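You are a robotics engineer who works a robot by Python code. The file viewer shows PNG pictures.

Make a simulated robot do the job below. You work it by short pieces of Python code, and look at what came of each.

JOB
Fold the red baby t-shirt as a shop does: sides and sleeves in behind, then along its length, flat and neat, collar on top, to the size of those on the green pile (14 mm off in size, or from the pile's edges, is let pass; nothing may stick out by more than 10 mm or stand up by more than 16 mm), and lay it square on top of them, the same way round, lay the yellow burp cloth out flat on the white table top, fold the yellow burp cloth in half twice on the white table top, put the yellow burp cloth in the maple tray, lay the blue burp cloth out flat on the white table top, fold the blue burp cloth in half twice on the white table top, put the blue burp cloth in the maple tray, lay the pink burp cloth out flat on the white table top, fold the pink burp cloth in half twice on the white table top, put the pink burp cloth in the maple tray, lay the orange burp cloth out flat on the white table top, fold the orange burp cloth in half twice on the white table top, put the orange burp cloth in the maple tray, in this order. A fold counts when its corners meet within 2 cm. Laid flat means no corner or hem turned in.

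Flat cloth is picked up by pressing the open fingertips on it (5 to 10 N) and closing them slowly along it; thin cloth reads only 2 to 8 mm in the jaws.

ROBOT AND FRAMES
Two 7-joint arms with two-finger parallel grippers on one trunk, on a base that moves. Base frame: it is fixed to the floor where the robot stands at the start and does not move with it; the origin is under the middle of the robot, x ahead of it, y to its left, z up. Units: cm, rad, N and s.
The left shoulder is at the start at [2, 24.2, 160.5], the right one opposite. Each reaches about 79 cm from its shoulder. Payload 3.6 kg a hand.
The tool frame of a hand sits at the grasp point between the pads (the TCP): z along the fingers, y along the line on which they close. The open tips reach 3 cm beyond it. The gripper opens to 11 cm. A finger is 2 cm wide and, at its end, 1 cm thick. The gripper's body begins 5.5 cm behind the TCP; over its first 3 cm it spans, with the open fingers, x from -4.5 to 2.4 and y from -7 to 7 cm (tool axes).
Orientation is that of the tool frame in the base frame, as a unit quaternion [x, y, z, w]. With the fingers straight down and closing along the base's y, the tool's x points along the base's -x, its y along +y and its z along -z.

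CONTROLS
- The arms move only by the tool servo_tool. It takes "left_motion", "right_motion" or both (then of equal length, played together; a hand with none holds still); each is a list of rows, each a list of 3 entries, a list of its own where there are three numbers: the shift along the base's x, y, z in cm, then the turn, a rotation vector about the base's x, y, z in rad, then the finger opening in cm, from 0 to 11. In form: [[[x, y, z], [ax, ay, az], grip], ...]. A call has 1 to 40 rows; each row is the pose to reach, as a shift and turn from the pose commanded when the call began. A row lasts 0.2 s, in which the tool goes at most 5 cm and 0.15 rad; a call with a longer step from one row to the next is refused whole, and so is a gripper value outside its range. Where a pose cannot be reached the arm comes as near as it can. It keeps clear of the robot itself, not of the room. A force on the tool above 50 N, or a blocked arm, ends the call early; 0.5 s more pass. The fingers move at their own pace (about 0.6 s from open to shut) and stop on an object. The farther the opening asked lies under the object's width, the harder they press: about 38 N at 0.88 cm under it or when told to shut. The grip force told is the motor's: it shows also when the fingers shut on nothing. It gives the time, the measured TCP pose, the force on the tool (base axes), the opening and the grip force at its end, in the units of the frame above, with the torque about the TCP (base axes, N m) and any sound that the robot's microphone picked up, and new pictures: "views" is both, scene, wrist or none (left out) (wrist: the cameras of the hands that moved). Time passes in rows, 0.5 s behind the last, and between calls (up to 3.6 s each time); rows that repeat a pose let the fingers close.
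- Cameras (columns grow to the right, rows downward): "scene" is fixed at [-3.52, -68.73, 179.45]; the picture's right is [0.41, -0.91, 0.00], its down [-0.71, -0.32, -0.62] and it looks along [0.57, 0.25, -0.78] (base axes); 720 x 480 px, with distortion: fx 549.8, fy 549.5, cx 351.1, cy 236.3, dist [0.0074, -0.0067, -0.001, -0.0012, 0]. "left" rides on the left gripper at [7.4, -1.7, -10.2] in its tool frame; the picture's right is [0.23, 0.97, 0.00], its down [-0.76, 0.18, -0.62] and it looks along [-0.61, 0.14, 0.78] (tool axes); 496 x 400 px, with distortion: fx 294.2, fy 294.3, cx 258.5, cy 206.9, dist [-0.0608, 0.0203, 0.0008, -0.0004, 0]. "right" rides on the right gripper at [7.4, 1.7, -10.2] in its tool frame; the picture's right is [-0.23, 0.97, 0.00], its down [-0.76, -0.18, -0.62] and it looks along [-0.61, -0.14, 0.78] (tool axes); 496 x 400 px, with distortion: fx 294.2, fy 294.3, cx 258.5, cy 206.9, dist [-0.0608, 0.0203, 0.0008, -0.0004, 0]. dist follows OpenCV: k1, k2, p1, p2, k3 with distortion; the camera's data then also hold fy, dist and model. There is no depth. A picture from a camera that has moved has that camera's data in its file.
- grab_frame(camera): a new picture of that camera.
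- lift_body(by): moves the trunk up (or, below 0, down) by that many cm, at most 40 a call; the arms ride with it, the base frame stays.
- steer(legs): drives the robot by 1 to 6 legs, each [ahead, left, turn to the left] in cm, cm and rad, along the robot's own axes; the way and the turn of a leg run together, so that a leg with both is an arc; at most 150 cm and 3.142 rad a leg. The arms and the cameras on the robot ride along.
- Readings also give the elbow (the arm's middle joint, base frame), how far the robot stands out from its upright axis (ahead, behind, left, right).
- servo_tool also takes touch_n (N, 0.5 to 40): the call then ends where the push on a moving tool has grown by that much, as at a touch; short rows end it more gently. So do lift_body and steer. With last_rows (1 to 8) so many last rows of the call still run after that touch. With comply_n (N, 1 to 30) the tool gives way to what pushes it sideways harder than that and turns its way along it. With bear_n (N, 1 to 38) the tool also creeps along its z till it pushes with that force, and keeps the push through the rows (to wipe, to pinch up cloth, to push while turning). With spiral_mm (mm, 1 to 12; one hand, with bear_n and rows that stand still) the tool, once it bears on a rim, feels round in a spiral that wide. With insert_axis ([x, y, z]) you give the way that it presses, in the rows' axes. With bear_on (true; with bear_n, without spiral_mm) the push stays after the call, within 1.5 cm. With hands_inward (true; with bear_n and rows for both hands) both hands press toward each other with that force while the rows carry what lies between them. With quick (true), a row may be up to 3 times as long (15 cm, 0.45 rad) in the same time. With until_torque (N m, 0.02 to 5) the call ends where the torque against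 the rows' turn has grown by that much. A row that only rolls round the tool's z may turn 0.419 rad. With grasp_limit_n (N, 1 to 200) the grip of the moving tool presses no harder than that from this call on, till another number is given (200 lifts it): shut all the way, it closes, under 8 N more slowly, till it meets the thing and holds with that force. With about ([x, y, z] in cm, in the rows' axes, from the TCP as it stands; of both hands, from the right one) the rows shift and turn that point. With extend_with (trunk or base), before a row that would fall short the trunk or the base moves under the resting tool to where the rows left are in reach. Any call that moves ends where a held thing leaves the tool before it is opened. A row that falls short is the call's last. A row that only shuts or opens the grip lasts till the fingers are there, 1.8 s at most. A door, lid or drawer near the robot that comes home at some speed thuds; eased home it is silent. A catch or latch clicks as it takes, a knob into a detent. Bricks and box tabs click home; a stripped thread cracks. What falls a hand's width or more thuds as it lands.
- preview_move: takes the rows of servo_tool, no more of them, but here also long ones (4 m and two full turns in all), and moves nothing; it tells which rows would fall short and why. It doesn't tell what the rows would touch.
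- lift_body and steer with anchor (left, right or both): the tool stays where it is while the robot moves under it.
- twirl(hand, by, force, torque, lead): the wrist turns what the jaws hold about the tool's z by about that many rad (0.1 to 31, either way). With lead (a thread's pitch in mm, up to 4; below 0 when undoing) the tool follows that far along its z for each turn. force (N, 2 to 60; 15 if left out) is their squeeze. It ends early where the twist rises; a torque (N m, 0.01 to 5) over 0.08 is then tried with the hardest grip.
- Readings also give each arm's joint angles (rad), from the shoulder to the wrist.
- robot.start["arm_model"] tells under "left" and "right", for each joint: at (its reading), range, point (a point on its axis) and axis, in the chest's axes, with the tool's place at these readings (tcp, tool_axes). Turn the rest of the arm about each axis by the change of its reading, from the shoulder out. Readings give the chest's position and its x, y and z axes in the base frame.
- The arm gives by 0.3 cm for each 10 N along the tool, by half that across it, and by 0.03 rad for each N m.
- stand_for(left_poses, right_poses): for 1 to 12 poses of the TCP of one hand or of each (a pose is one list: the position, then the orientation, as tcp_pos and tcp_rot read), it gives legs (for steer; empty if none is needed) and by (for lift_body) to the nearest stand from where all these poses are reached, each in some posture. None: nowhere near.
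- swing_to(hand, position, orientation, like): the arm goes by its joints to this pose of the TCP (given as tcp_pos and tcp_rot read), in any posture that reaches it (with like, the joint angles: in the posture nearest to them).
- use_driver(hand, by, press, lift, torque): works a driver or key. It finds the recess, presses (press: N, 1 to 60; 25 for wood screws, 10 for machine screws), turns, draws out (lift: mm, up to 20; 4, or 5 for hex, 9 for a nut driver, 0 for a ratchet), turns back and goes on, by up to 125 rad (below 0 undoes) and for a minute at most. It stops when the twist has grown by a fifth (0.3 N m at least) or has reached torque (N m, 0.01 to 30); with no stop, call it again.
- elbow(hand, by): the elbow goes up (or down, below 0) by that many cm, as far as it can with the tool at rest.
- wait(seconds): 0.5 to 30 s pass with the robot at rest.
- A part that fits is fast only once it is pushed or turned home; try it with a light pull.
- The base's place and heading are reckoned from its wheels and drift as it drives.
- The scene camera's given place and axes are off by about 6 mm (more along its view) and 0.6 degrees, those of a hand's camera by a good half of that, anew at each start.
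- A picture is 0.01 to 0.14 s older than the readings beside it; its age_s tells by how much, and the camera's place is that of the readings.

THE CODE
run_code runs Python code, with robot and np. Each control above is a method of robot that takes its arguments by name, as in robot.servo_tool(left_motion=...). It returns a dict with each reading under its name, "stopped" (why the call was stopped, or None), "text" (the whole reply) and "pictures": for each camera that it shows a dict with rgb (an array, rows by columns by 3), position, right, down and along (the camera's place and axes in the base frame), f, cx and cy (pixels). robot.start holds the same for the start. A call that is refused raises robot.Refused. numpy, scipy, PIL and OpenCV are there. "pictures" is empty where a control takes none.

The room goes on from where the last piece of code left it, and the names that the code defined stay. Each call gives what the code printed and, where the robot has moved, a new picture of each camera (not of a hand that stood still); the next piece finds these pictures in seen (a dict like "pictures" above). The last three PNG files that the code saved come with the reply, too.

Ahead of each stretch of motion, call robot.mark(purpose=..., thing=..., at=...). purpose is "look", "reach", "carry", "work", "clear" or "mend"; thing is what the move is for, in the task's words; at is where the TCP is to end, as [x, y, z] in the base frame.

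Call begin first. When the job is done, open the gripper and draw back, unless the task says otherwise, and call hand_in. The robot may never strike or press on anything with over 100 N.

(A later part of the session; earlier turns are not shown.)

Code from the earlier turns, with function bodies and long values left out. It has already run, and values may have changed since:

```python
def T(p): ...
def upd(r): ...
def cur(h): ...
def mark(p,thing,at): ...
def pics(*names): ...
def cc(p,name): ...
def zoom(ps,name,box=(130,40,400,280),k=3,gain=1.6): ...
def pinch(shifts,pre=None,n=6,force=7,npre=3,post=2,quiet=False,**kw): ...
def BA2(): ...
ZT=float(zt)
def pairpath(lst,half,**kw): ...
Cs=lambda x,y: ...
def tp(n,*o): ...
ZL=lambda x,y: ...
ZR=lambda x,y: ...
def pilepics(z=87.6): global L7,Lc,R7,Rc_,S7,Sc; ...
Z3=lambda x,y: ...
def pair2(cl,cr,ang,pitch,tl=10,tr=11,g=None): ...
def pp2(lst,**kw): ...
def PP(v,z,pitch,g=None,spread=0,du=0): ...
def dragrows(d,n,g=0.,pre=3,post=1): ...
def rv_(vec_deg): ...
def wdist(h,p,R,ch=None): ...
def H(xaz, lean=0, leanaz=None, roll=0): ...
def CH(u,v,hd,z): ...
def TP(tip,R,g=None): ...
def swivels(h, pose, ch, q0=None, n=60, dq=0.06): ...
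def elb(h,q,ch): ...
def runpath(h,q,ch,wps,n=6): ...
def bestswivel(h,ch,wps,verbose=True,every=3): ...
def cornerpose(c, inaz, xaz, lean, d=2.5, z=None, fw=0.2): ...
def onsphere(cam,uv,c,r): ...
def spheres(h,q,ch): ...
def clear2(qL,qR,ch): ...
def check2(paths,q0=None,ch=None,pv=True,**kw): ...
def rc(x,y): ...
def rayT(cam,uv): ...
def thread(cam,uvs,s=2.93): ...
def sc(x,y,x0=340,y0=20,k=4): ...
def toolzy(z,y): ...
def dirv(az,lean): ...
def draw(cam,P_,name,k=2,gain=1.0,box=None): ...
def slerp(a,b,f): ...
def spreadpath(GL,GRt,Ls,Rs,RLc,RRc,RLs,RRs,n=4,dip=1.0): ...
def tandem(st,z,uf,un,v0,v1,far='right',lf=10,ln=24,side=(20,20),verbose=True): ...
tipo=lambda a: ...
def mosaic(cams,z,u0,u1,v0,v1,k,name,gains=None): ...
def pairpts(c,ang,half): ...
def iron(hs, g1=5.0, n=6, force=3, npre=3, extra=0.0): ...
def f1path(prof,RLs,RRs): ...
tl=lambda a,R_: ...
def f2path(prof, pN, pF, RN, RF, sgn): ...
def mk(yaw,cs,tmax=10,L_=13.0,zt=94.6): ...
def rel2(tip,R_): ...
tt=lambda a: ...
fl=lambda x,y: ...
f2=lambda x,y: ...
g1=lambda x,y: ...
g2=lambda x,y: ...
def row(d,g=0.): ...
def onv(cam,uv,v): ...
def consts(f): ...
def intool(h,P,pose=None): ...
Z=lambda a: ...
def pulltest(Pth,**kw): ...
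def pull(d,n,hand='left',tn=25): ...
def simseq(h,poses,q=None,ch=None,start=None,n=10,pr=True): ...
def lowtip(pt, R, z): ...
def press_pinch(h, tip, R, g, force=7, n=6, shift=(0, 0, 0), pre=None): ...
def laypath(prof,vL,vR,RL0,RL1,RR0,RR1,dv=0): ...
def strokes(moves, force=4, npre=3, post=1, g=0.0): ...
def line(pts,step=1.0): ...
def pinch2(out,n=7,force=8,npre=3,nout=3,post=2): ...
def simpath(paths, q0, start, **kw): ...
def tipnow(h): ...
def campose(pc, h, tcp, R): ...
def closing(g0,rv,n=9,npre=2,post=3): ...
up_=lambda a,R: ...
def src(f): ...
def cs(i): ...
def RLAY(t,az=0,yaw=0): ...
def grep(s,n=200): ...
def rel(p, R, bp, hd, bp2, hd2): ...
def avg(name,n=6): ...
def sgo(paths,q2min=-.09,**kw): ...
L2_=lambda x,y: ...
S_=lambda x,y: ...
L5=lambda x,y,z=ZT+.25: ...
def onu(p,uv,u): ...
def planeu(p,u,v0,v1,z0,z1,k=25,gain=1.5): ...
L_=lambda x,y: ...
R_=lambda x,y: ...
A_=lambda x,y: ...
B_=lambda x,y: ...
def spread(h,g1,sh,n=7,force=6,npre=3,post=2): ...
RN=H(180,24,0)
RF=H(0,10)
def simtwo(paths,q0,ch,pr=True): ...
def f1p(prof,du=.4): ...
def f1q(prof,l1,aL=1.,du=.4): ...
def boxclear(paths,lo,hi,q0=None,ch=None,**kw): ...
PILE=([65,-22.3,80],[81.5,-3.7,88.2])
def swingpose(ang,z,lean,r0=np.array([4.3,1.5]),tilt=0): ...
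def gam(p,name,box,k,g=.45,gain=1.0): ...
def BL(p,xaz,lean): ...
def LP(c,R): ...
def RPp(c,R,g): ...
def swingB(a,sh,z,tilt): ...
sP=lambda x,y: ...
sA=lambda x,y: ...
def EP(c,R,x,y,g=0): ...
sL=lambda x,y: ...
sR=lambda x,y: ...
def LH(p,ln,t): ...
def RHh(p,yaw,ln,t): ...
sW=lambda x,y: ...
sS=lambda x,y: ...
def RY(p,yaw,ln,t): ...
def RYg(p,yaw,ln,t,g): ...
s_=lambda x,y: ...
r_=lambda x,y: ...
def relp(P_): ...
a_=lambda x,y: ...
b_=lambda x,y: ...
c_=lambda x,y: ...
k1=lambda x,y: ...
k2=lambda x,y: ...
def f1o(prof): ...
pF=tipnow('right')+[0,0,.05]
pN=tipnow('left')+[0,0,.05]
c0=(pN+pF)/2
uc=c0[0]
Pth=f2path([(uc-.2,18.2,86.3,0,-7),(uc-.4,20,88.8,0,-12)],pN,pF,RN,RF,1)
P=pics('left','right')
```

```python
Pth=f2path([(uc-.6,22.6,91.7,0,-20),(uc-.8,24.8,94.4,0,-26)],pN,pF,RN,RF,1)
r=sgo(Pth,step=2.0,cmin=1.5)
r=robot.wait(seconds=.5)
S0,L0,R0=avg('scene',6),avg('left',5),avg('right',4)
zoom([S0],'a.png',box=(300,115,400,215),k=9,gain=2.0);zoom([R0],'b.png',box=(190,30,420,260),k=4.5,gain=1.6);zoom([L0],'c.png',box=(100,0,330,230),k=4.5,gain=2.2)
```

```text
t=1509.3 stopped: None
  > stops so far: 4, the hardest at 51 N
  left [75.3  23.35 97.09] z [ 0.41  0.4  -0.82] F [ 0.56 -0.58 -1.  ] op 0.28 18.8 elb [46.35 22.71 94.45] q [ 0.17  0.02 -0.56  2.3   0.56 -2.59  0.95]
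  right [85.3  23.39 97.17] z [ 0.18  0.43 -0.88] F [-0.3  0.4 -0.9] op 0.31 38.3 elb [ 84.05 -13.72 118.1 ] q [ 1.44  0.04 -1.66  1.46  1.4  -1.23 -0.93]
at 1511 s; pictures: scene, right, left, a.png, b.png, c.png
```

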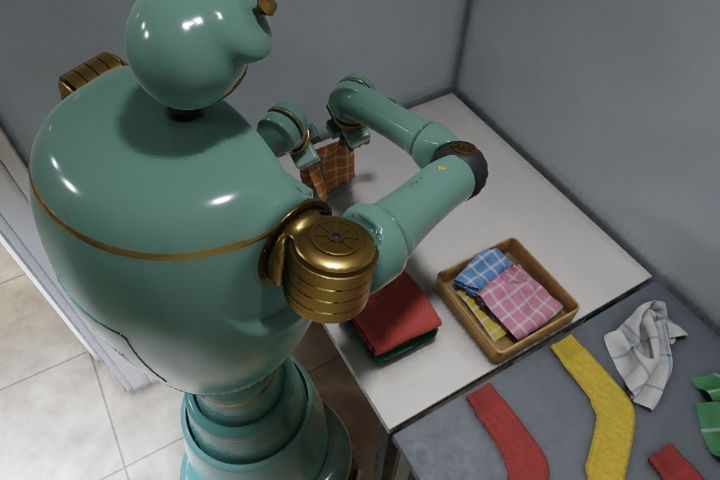

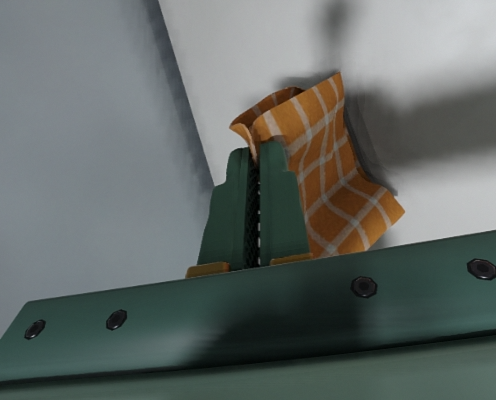

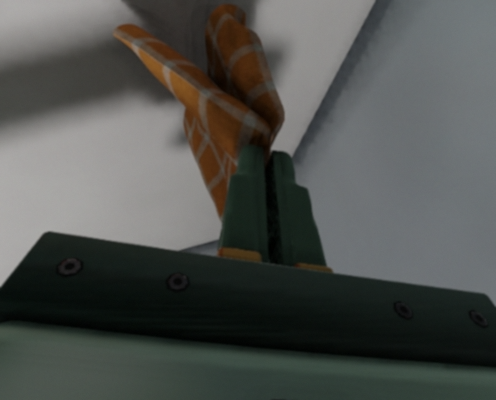

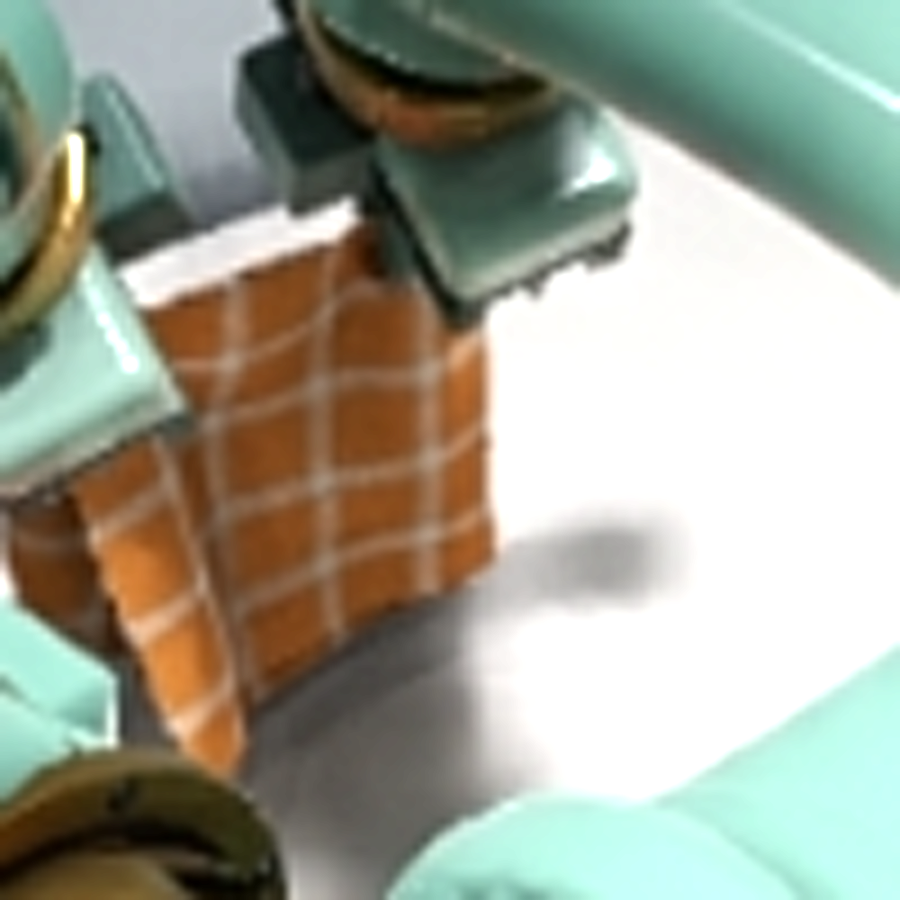

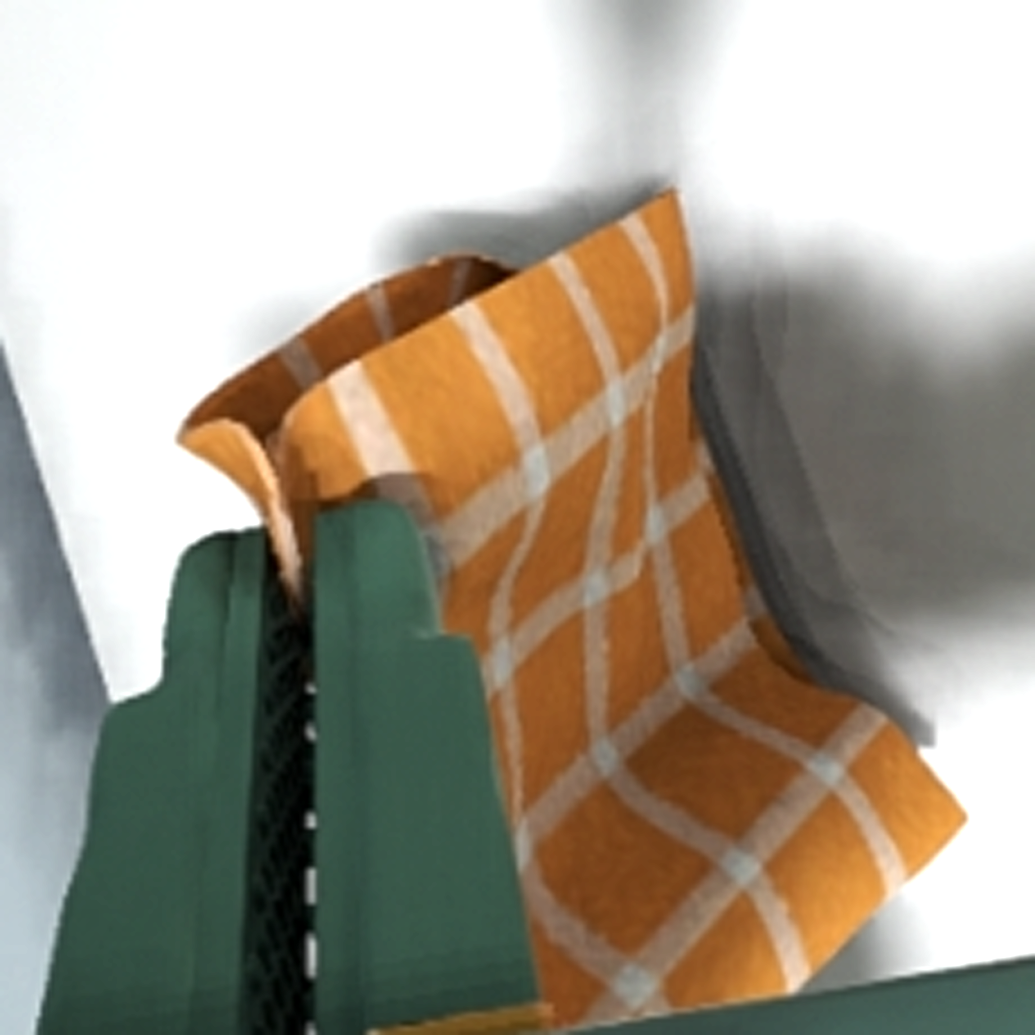

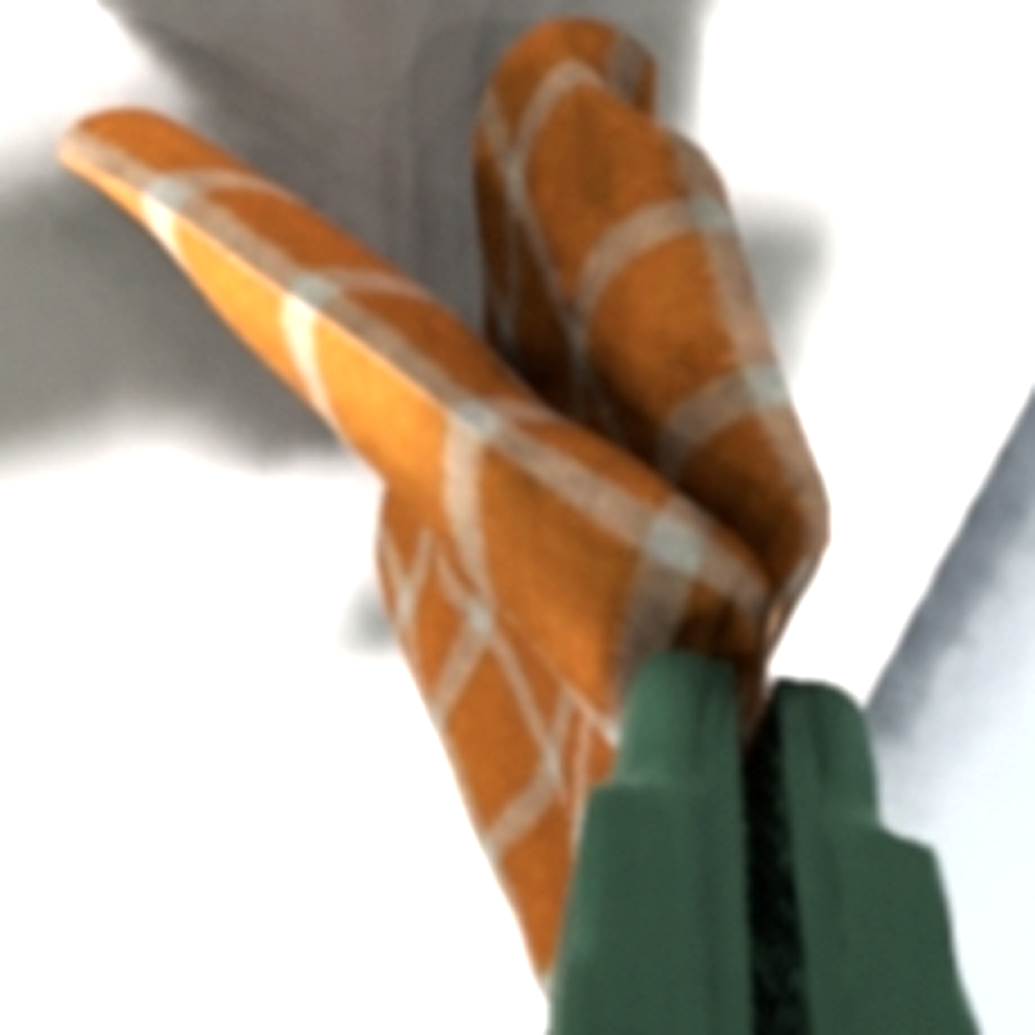

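```python
ps,pl,pr=cc(S0,'scene'),cc(L0,'left'),cc(R0,'right')
tp('right tube tip',(pl,(113.5,32)),(pr,(404.5,212)))
tp('right far corner',(pr,(190+675/4.5,30+188/4.5)),(ps,(300+497/9,115+560/9)))
tp('right far corner',(pr,(190+675/4.5,30+188/4.5)),(pl,(100+380/4.5,545/4.5)))
print(tipnow('left'),tipnow('right'),pN,pF)
for t in (-36,-42):
    Pth=f2path([(uc-.8,25.5,94.4,0,t)],pN,pF,RN,RF,1);check2(Pth,pv=False)
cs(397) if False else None
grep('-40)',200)
```

```text
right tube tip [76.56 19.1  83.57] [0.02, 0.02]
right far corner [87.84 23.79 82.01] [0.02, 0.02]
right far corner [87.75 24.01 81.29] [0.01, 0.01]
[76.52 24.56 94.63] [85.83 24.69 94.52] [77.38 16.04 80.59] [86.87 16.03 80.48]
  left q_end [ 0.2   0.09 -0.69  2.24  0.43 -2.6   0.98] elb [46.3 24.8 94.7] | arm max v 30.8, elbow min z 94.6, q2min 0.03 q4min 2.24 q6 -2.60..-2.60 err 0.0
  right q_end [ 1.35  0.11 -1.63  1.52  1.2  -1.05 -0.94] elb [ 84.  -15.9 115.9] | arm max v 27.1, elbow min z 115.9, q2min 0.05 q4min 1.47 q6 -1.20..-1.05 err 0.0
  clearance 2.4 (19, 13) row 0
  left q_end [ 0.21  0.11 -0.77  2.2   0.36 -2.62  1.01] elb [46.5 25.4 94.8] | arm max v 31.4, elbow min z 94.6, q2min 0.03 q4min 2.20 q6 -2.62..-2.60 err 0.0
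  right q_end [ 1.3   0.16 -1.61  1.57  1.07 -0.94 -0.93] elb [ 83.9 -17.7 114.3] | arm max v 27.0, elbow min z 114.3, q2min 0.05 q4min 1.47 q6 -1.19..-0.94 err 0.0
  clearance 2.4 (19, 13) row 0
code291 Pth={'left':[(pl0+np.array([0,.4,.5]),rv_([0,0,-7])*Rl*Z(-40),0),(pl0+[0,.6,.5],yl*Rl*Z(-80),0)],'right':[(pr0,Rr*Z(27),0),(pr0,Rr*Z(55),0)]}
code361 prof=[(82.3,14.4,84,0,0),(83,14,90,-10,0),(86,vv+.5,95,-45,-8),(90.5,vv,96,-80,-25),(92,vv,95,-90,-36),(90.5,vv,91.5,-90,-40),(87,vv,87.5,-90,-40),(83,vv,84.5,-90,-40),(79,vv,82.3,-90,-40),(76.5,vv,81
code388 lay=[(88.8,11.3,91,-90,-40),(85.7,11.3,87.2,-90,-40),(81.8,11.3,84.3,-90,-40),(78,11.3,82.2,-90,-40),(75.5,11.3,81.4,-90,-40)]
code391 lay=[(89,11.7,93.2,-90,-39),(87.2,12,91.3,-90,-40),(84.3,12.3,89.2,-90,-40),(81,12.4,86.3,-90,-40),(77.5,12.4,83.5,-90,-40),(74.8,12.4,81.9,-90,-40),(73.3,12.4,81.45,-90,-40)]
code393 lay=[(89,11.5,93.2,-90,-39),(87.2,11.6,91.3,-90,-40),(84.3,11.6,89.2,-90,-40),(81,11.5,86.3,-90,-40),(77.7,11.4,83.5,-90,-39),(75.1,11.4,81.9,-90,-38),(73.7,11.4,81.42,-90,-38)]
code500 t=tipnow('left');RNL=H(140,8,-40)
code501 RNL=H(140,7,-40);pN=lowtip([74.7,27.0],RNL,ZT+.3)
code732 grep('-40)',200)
at 1511 s; pictures: none, as the robot has not moved
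```

```python
uN,uF=tipnow('left')[0],tipnow('right')[0]
def f2o(PB): return {'left':[TP([uN,v_-.05,zn],rv_([-t,0,0])*RN,0) for v_,zn,zf,t in PB],'right':[TP([uF+.05,v_+.05,zf],rv_([-t,0,0])*RF,0) for v_,zn,zf,t in PB]}
Pth=f2o([(27,94.7,94.6,-35),(29,94.7,94.6,-42)]);check2(Pth)
r=sgo(Pth,step=1.5,cmin=1.5)
r=robot.wait(seconds=.5)
S0,L0,R0=avg('scene',4),avg('left',4),avg('right',3)
zoom([L0,R0],'b.png',box=(40,0,460,300),k=2.3,gain=1.7)
```

```text
5 rows: every row is in reach
  left q_end [ 0.22  0.2  -0.7   2.24  0.41 -2.57  0.97] elb [46.  28.1 95.1] | arm max v 34.1, elbow min z 94.6, q2min 0.04 q4min 2.24 q6 -2.60..-2.57 err 0.0
  right q_end [ 1.31  0.05 -1.6   1.43  1.1  -0.93 -0.96] elb [ 83.  -14.1 114.5] | arm max v 30.4, elbow min z 114.5, q2min 0.04 q4min 1.43 q6 -1.19..-0.93 err 0.0
  clearance 2.4 (19, 13) row 0
t=1512.1 stopped: None
  > stops so far: 4, the hardest at 51 N
  left [75.46 27.25 96.76] z [ 0.41  0.61 -0.68] F [ 1.72 -0.47 -0.9 ] op 0.28 18.4 elb [46.07 28.46 95.42] q [ 0.23  0.21 -0.7   2.24  0.44 -2.58  0.98]
  right [85.41 27.14 96.77] z [ 0.17  0.66 -0.73] F [-0.77 -0.81 -0.9 ] op 0.31 37.6 elb [ 82.94 -14.16 114.88] q [ 1.31  0.04 -1.62  1.42  1.11 -0.91 -0.97]
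at 1513 s; pictures: scene, right, left, b.png
```

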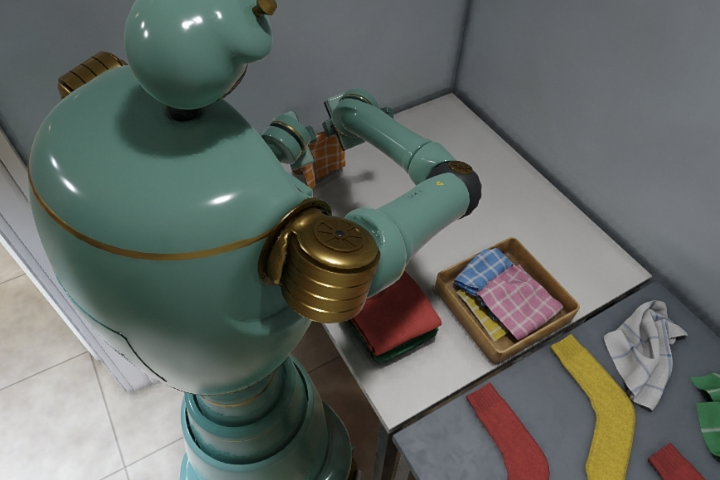

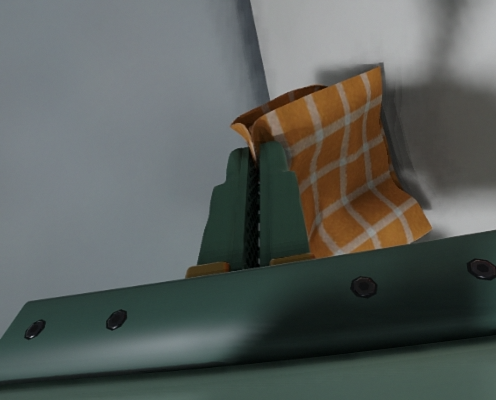

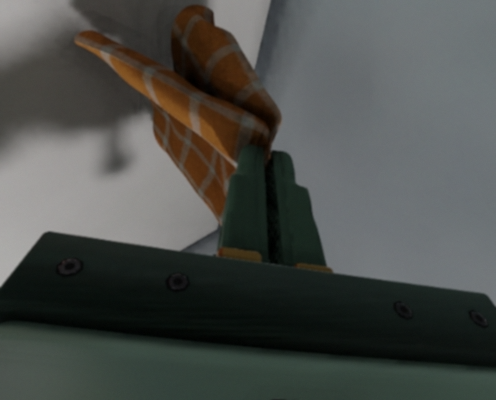

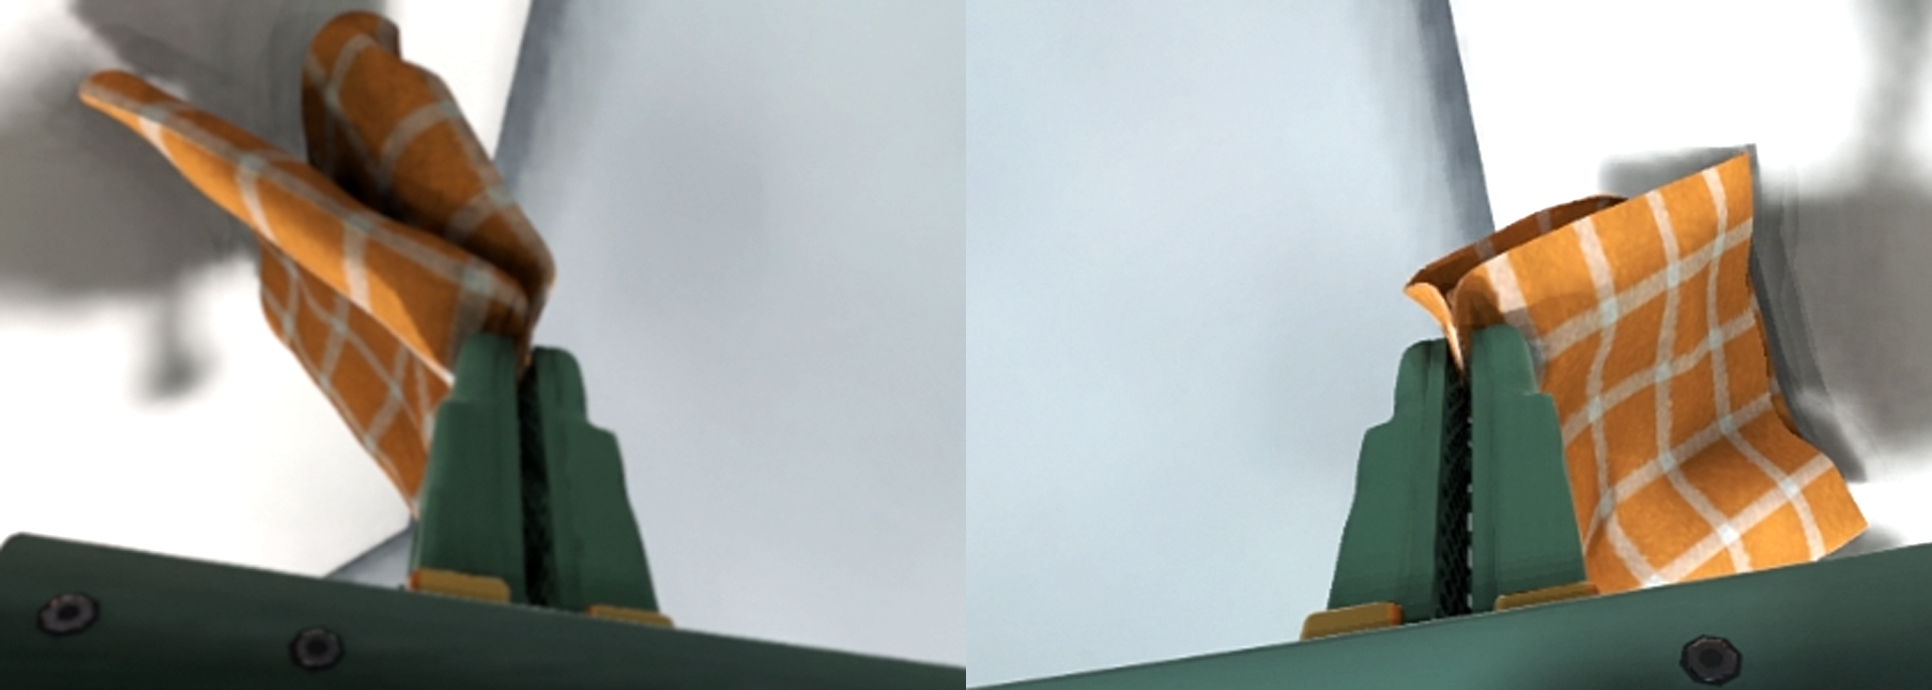

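```python
pl,pr=cc(L0,'left'),cc(R0,'right')
tt=tp('right tube tip',(pl,(75,39)),(pr,(432,228)))
Lr=np.hypot(tt[1]-29,tt[2]-94.7);print(Lr)
PB=[(27.6,93.0,93.3,-42),(26,92.2,92.9,-42),(23.5,92.2,92.6,-41),(20.5,91.7,91.8,-39),(17.5,90.3,90.0,-35)]
Pth=f2o(PB);check2(Pth,pv=False)
mark('work','orange burp cloth',[76,7,84])
r=sgo(Pth,step=1.5,cmin=1.5)
S0,L0,R0=avg('scene',4),avg('left',4),avg('right',3)
zoom([L0,R0],'b.png',box=(40,0,460,300),k=2.3,gain=1.7);zoom([S0],'a.png',box=(300,125,400,225),k=8,gain=2.0)
```

```text
right tube tip [76.06 24.39 83.19] [0.08, 0.08]
12.398756157553418
  left q_end [ 0.18  0.   -0.89  2.05  0.3  -2.53  1.15] elb [46.3 21.4 94.8] | arm max v 34.6, elbow min z 94.8, q2min 0.00 q4min 2.05 q6 -2.57..-2.53 err 0.0
  right q_end [ 1.28  0.33 -1.69  1.73  1.06 -0.99 -0.91] elb [ 84.4 -23.  114. ] | arm max v 29.9, elbow min z 113.8, q2min 0.06 q4min 1.43 q6 -0.99..-0.90 err 0.0
  clearance 2.4 (19, 13) row 0
t=1515.5 stopped: None
  > stops so far: 4, the hardest at 51 N
  left [75.27 15.91 92.73] z [ 0.41  0.52 -0.75] F [ 2.44  0.06 -0.1 ] op 0.28 18.2 elb [46.05 21.46 94.51] q [ 0.17 -0.   -0.89  2.06  0.29 -2.53  1.14]
  right [85.39 15.61 92.56] z [ 0.17  0.57 -0.8 ] F [-2.14  0.04  0.1 ] op 0.31 38.2 elb [ 84.54 -23.28 114.06] q [ 1.28  0.35 -1.69  1.75  1.05 -0.99 -0.9 ]
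at 1515 s; pictures: scene, right, left, b.png, a.png
```

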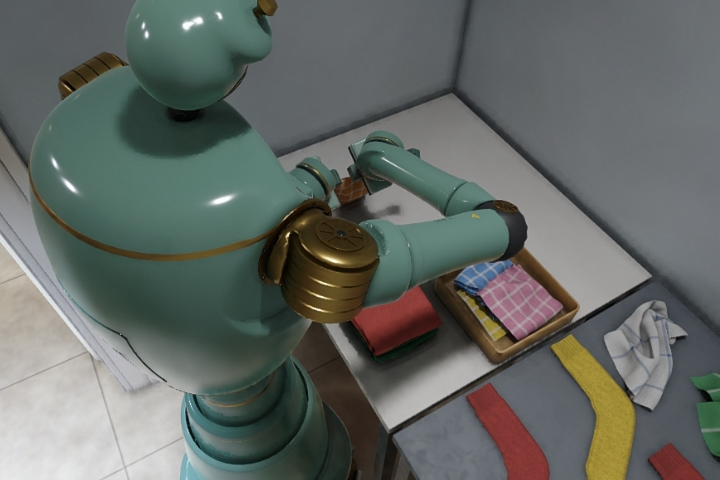

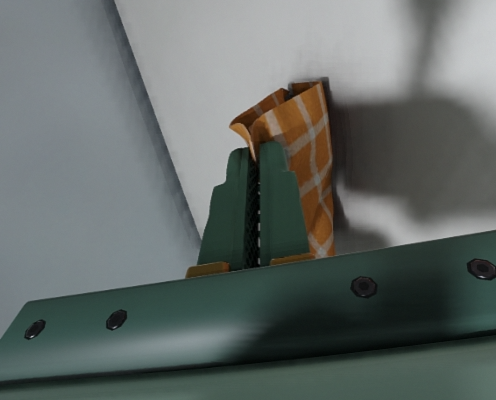

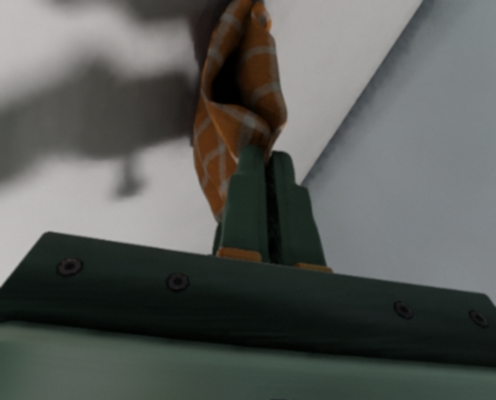

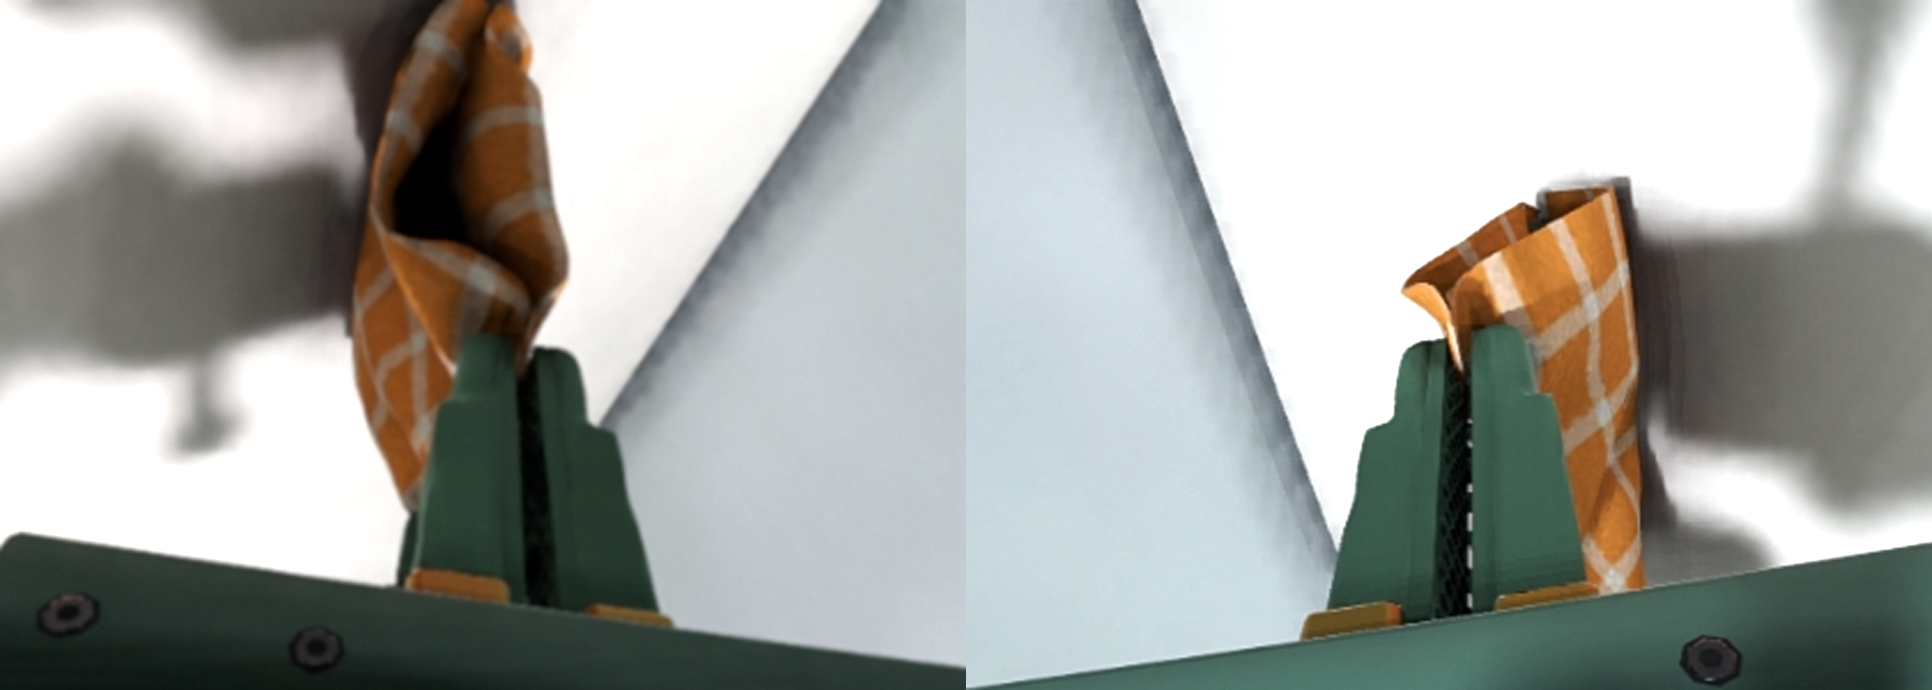

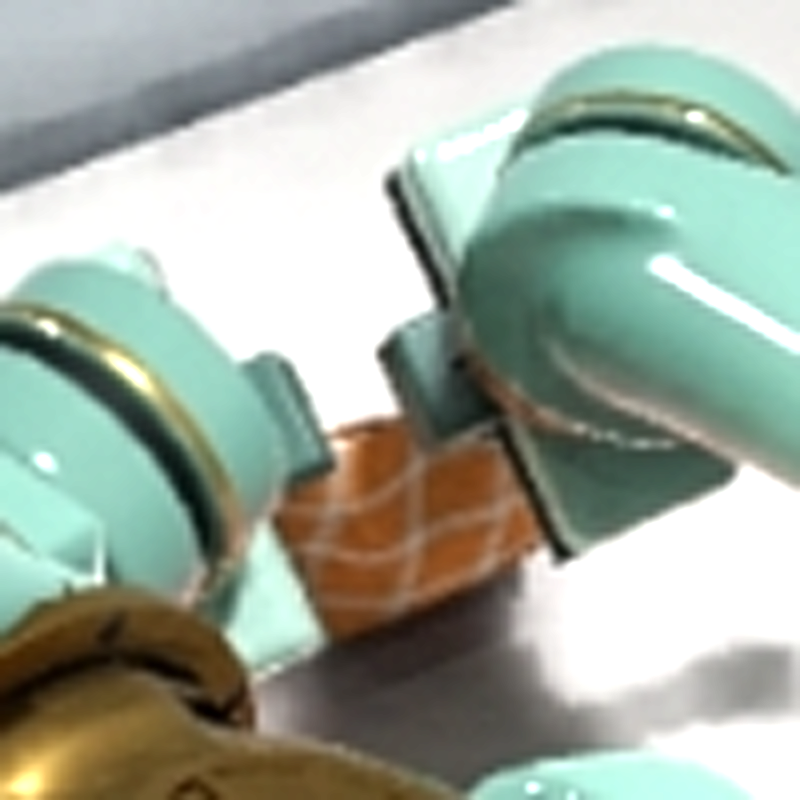

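```python
R0=avg('right',8)
gam(R0,'a.png',(220,65,345,165),9,g=.55)
pr=cc(R0,'right')
for n_,uv in (('upper last',(283,89)),('lower corner',(290,85)),('lower bend',(322,82))):
    print(n_,T(onu(pr,uv,88.3)) if False else onu(pr,uv,88.3))
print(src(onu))
```

```text
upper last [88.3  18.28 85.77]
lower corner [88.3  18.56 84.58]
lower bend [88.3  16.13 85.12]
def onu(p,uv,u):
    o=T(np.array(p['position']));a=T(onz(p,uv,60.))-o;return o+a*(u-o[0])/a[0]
at 1515 s; pictures: a.png
```

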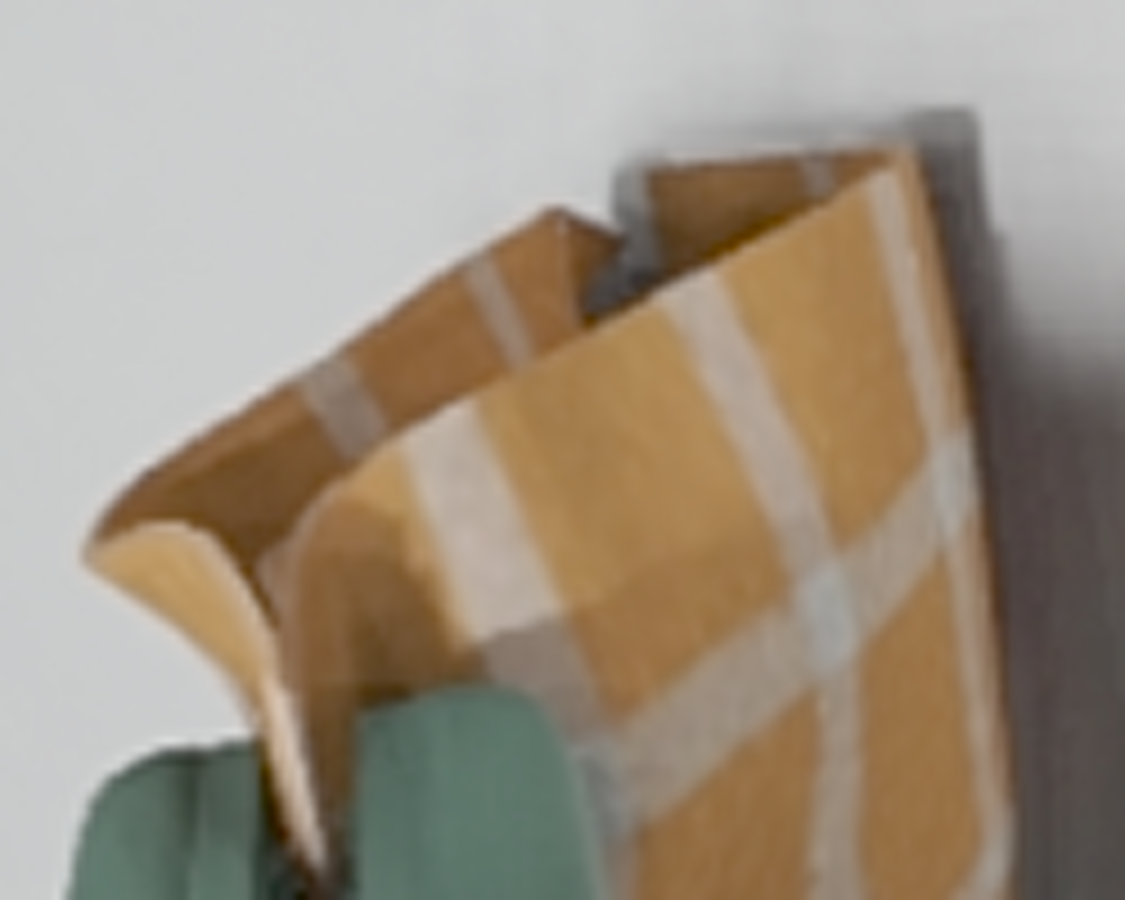

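```python
PB=[(15,90.5,90.6,-33),(12.5,90.2,90.4,-30)]
r=sgo(f2o(PB),step=1.4,cmin=1.5)
L0,R0=avg('left',3),avg('right',6)
gam(R0,'a.png',(200,55,345,175),8,g=.55);zoom([L0,R0],'b.png',box=(40,0,460,300),k=2.3,gain=1.7)
```

```text
Traceback (most recent call last):
  File "code736", line 2, in <module>
    r=sgo(f2o(PB),step=1.4,cmin=1.5)
  File "code463", line 7, in sgo
    if Q[:,1].min()<min(q2min,q[1]-.01): raise RuntimeError('not moved: left q2 %.2f'%Q[:,1].min())
                                         ^^^^^^^^^^^^^^^^^^^^^^^^^^^^^^^^^^^^^^^^^^^^^^^^^^^^^^^^^^
RuntimeError: not moved: left q2 -0.11
at 1515 s; pictures: none, as the robot has not moved
```

```python
r=upd(robot.elbow(hand='left',by=1.0));print(T(r['left_elbow']).round(1),r['left_joint angles'],r['stopped'])
r=sgo(f2o(PB),step=1.4,cmin=1.5,q2min=-.15)
L0,R0=avg('left',3),avg('right',6)
gam(R0,'a.png',(200,55,345,175),8,g=.55);zoom([L0,R0],'b.png',box=(40,0,460,300),k=2.3,gain=1.7)
```

```text
[48.6 24.4 95.1] [0.288, 0.08, -0.991, 2.056, 0.618, -2.768, 1.475] None
  left q_end [ 0.27 -0.04 -1.02  2.    0.61 -2.76  1.51] elb [49.  20.8 95.1] | arm max v 30.0, elbow min z 95.0, q2min -0.04 q4min 2.00 q6 -2.78..-2.76 err 0.0
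  right q_end [ 1.33  0.45 -1.72  1.87  1.14 -1.09 -0.88] elb [ 85.1 -26.4 115.6] | arm max v 18.5, elbow min z 113.9, q2min 0.35 q4min 1.76 q6 -1.09..-1.00 err 0.0
  clearance 2.4 (13, 19) row 0
Traceback (most recent call last):
  File "code737", line 2, in <module>
    r=sgo(f2o(PB),step=1.4,cmin=1.5,q2min=-.15)
  File "code463", line 8, in sgo
    return _sgo(paths,**kw)
  File "code304", line 22, in sgo
    check2(paths,pv=False,**pk);raise RuntimeError('not moved: '+'; '.join(bad))
                                ^^^^^^^^^^^^^^^^^^^^^^^^^^^^^^^^^^^^^^^^^^^^^^^^
RuntimeError: not moved: left joint margin [1.42 0.36 1.55 0.46 2.25 0.08 1.49]
at 1516 s; pictures: scene
```

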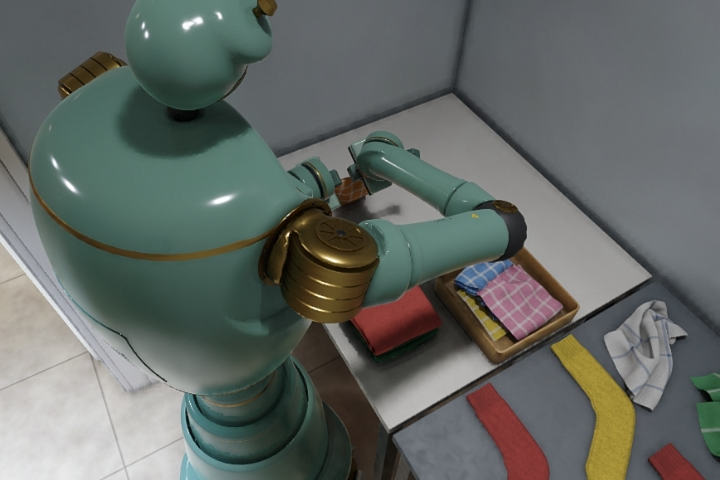

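```python
def f2o2(PB): return {'left':[TP([uN,v_-.05,zn],rv_([-tn,0,0])*tl(a,RN),0) for v_,zn,zf,tn,tf,a in PB],'right':[TP([uF+.05,v_+.05,zf],rv_([-tf,0,0])*RF,0) for v_,zn,zf,tn,tf,a in PB]}
PB=[(15,89.6,90.3,-30,-33,2),(12.5,88.6,89.9,-25,-30,3)]
Pth=f2o2(PB);q=check2(Pth)
PB2=[(10.6,86.6,87.6,-21,-27,3),(8.8,84,84.6,-17,-22,2),(7.6,82.2,82.2,-14,-19,1),(7.0,81.55,81.4,-14,-18,0)]
check2(f2o2(PB2),q0=q,pv=False)
r=sgo(Pth,step=1.4,cmin=1.5,q2min=-.15)
L0,R0=avg('left',3),avg('right',6)
gam(R0,'a.png',(200,55,345,175),8,g=.55);zoom([L0,R0],'b.png',box=(40,0,460,300),k=2.3,gain=1.7)
```

```text
4 rows: every row is in reach
  left q_end [ 0.31  0.08 -1.08  2.04  0.63 -2.6   1.54] elb [49.3 24.6 95.3] | arm max v 30.6, elbow min z 95.1, q2min 0.08 q4min 2.04 q6 -2.75..-2.60 err 0.0
  right q_end [ 1.32  0.45 -1.73  1.86  1.13 -1.08 -0.89] elb [ 85.  -26.3 115.3] | arm max v 18.2, elbow min z 114.0, q2min 0.36 q4min 1.77 q6 -1.08..-1.01 err 0.0
  clearance 2.5 (13, 19) row 0
  left q_end [ 0.4   0.09 -1.22  1.84  0.63 -2.22  1.61] elb [51.3 25.4 95.9] | arm max v 32.1, elbow min z 95.1, q2min 0.06 q4min 1.84 q6 -2.75..-2.22 err 0.0
  right q_end [ 1.25  0.44 -1.84  1.75  1.13 -1.13 -0.94] elb [ 84.1 -26.4 113. ] | arm max v 17.6, elbow min z 113.0, q2min 0.37 q4min 1.75 q6 -1.13..-1.02 err 0.0
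  clearance 2.5 (19, 13) row 5
t=1518.0 stopped: None
  > stops so far: 4, the hardest at 51 N
  left [75.22 11.47 90.88] z [ 0.46  0.38 -0.8 ] F [ 3.35 -1.    1.  ] op 0.28 18.4 elb [48.32 22.91 94.85] q [ 0.26  0.05 -1.04  2.04  0.52 -2.53  1.43]
  right [85.41 11.18 92.48] z [ 0.17  0.49 -0.85] F [-2.45 -1.06 -0.8 ] op 0.31 38.3 elb [ 84.85 -26.14 115.55] q [ 1.32  0.44 -1.73  1.85  1.13 -1.09 -0.88]
at 1518 s; pictures: scene, right, left, a.png, b.png
```

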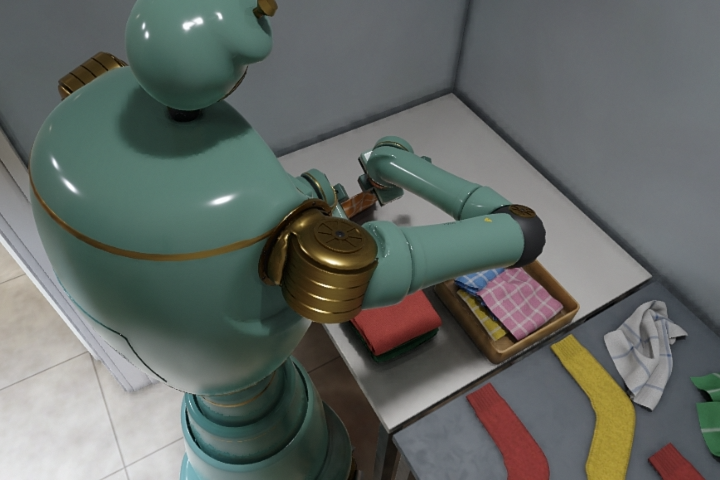

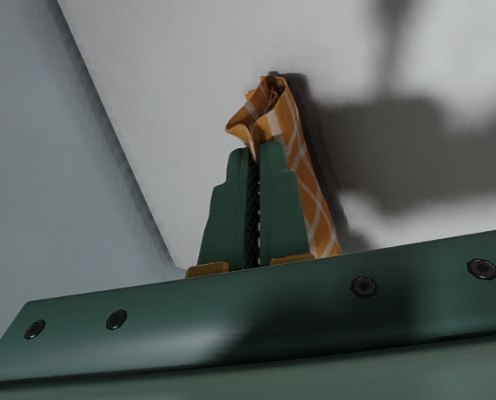

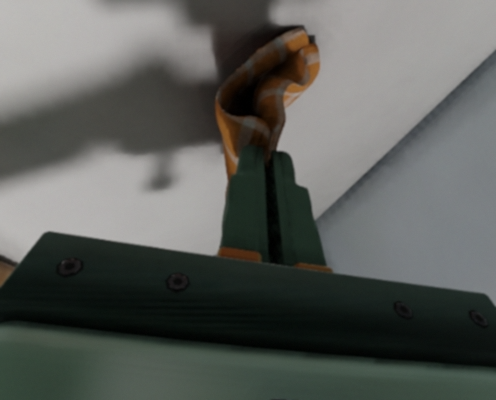

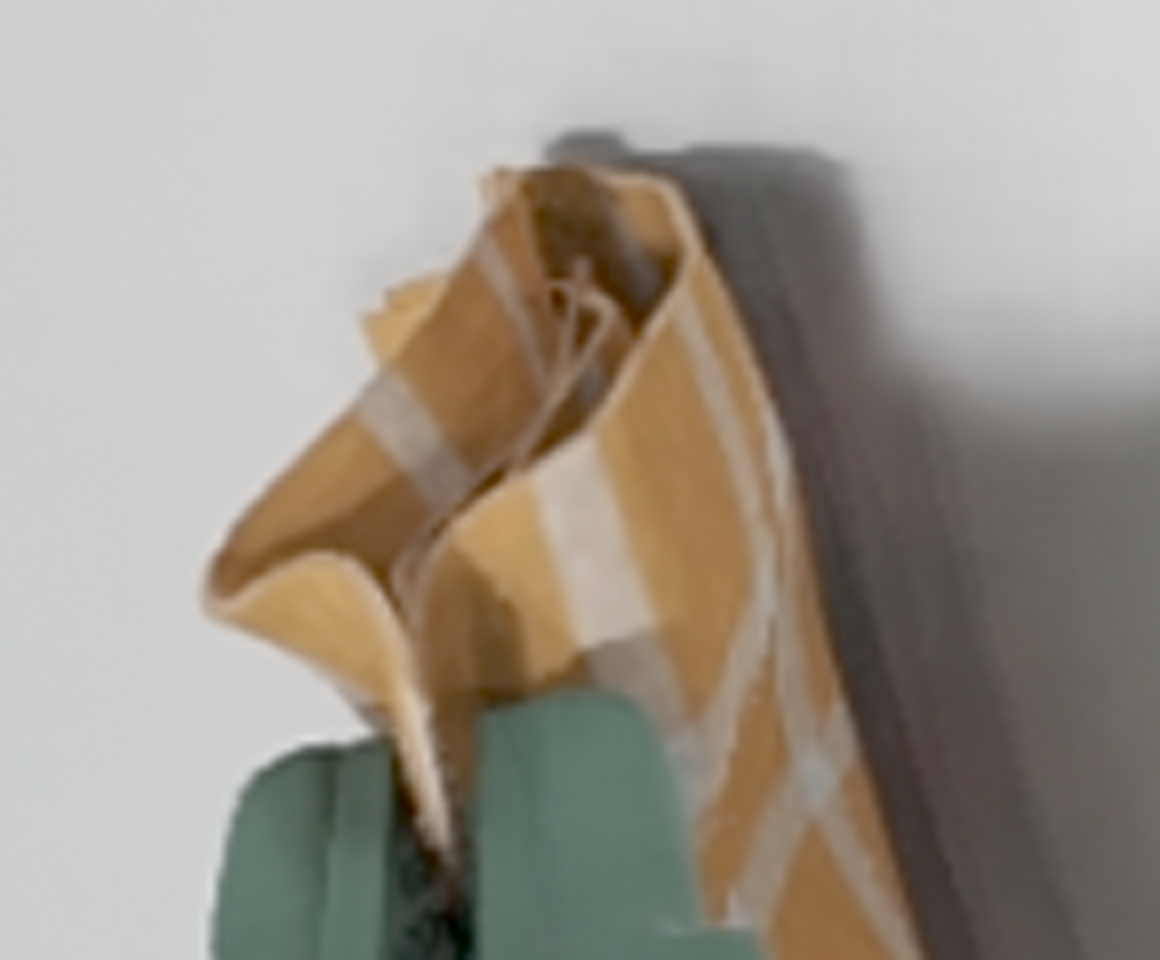

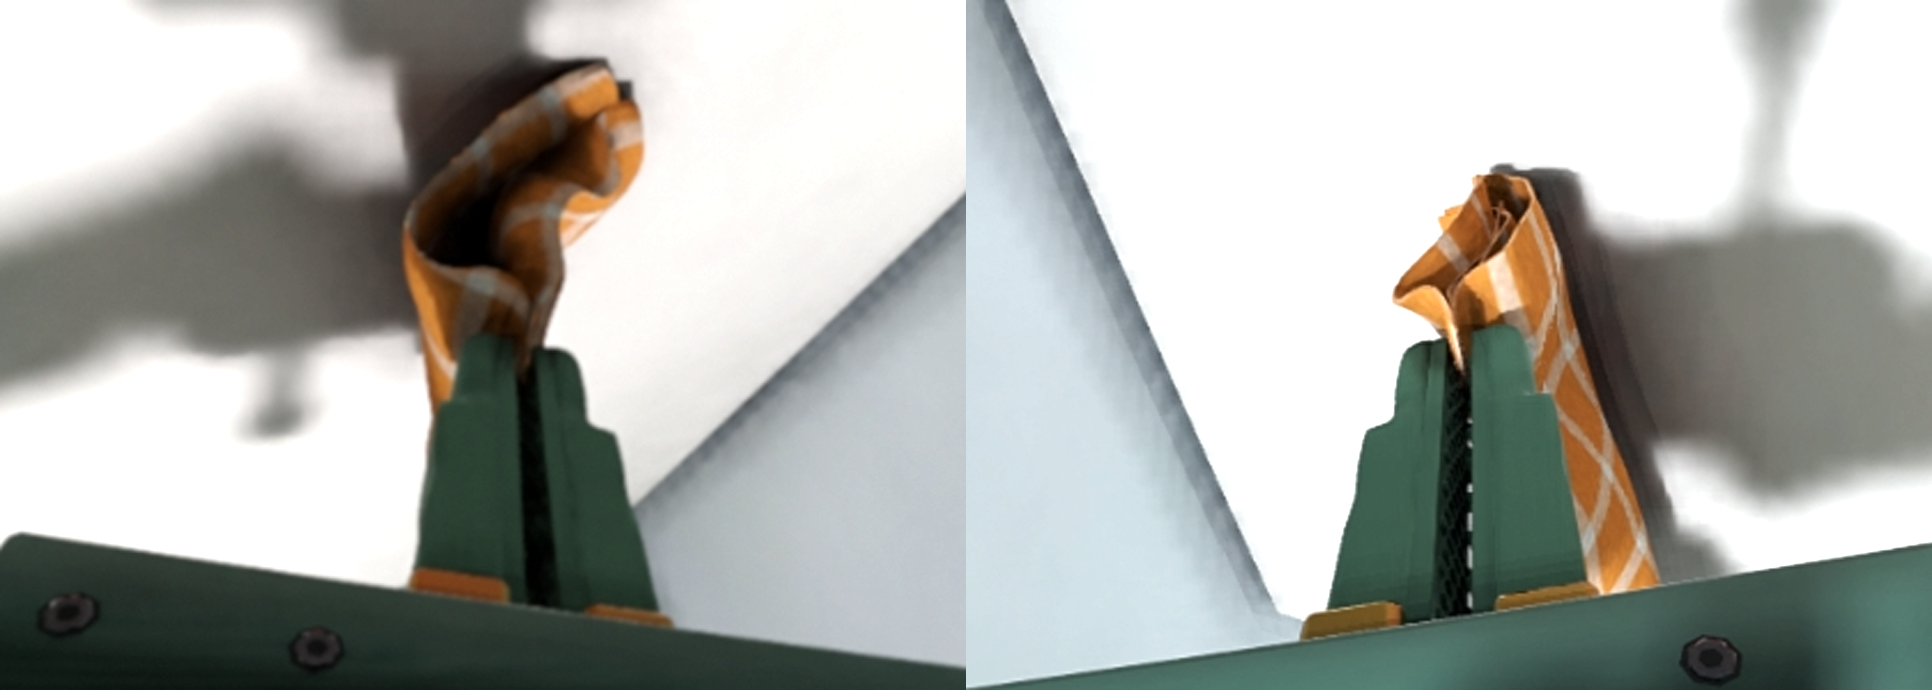

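```python
Pth=f2o2(PB2);print(boxclear(Pth,*PILE,step=1.5))
r=sgo(Pth,step=1.5,cmin=1.5,q2min=-.15)
S0,L0,R0=avg('scene',4),avg('left',4),avg('right',6)
gam(R0,'a.png',(40,60,300,290),4.5,g=.6);zoom([L0,R0],'b.png',box=(40,0,496,300),k=2.1,gain=1.7)
mosaic([cc(S0,'scene'),cc(L0,'left'),cc(R0,'right')],ZT+1,72,94,2,26,26,'m.png',gains=[1.5,1.6,1.3])
```

```text
{'left': (1.3, 8, 14), 'right': (0.6, 8, 19)}
t=1520.3 stopped: None
  > stops so far: 4, the hardest at 51 N
  left [75.23  6.14 84.33] z [ 0.41  0.21 -0.89] F [ 3.63 -1.05  0.3 ] op 0.28 18.3 elb [48.93 23.66 95.28] q [ 0.31  0.06 -1.13  1.84  0.52 -2.18  1.49]
  right [85.53  5.91 84.34] z [ 0.18  0.3  -0.94] F [-3.86 -0.49  2.1 ] op 0.31 38.5 elb [ 84.   -26.54 113.17] q [ 1.25  0.44 -1.84  1.75  1.13 -1.13 -0.94]
at 1520 s; pictures: scene, right, left, a.png, b.png, m.png
```

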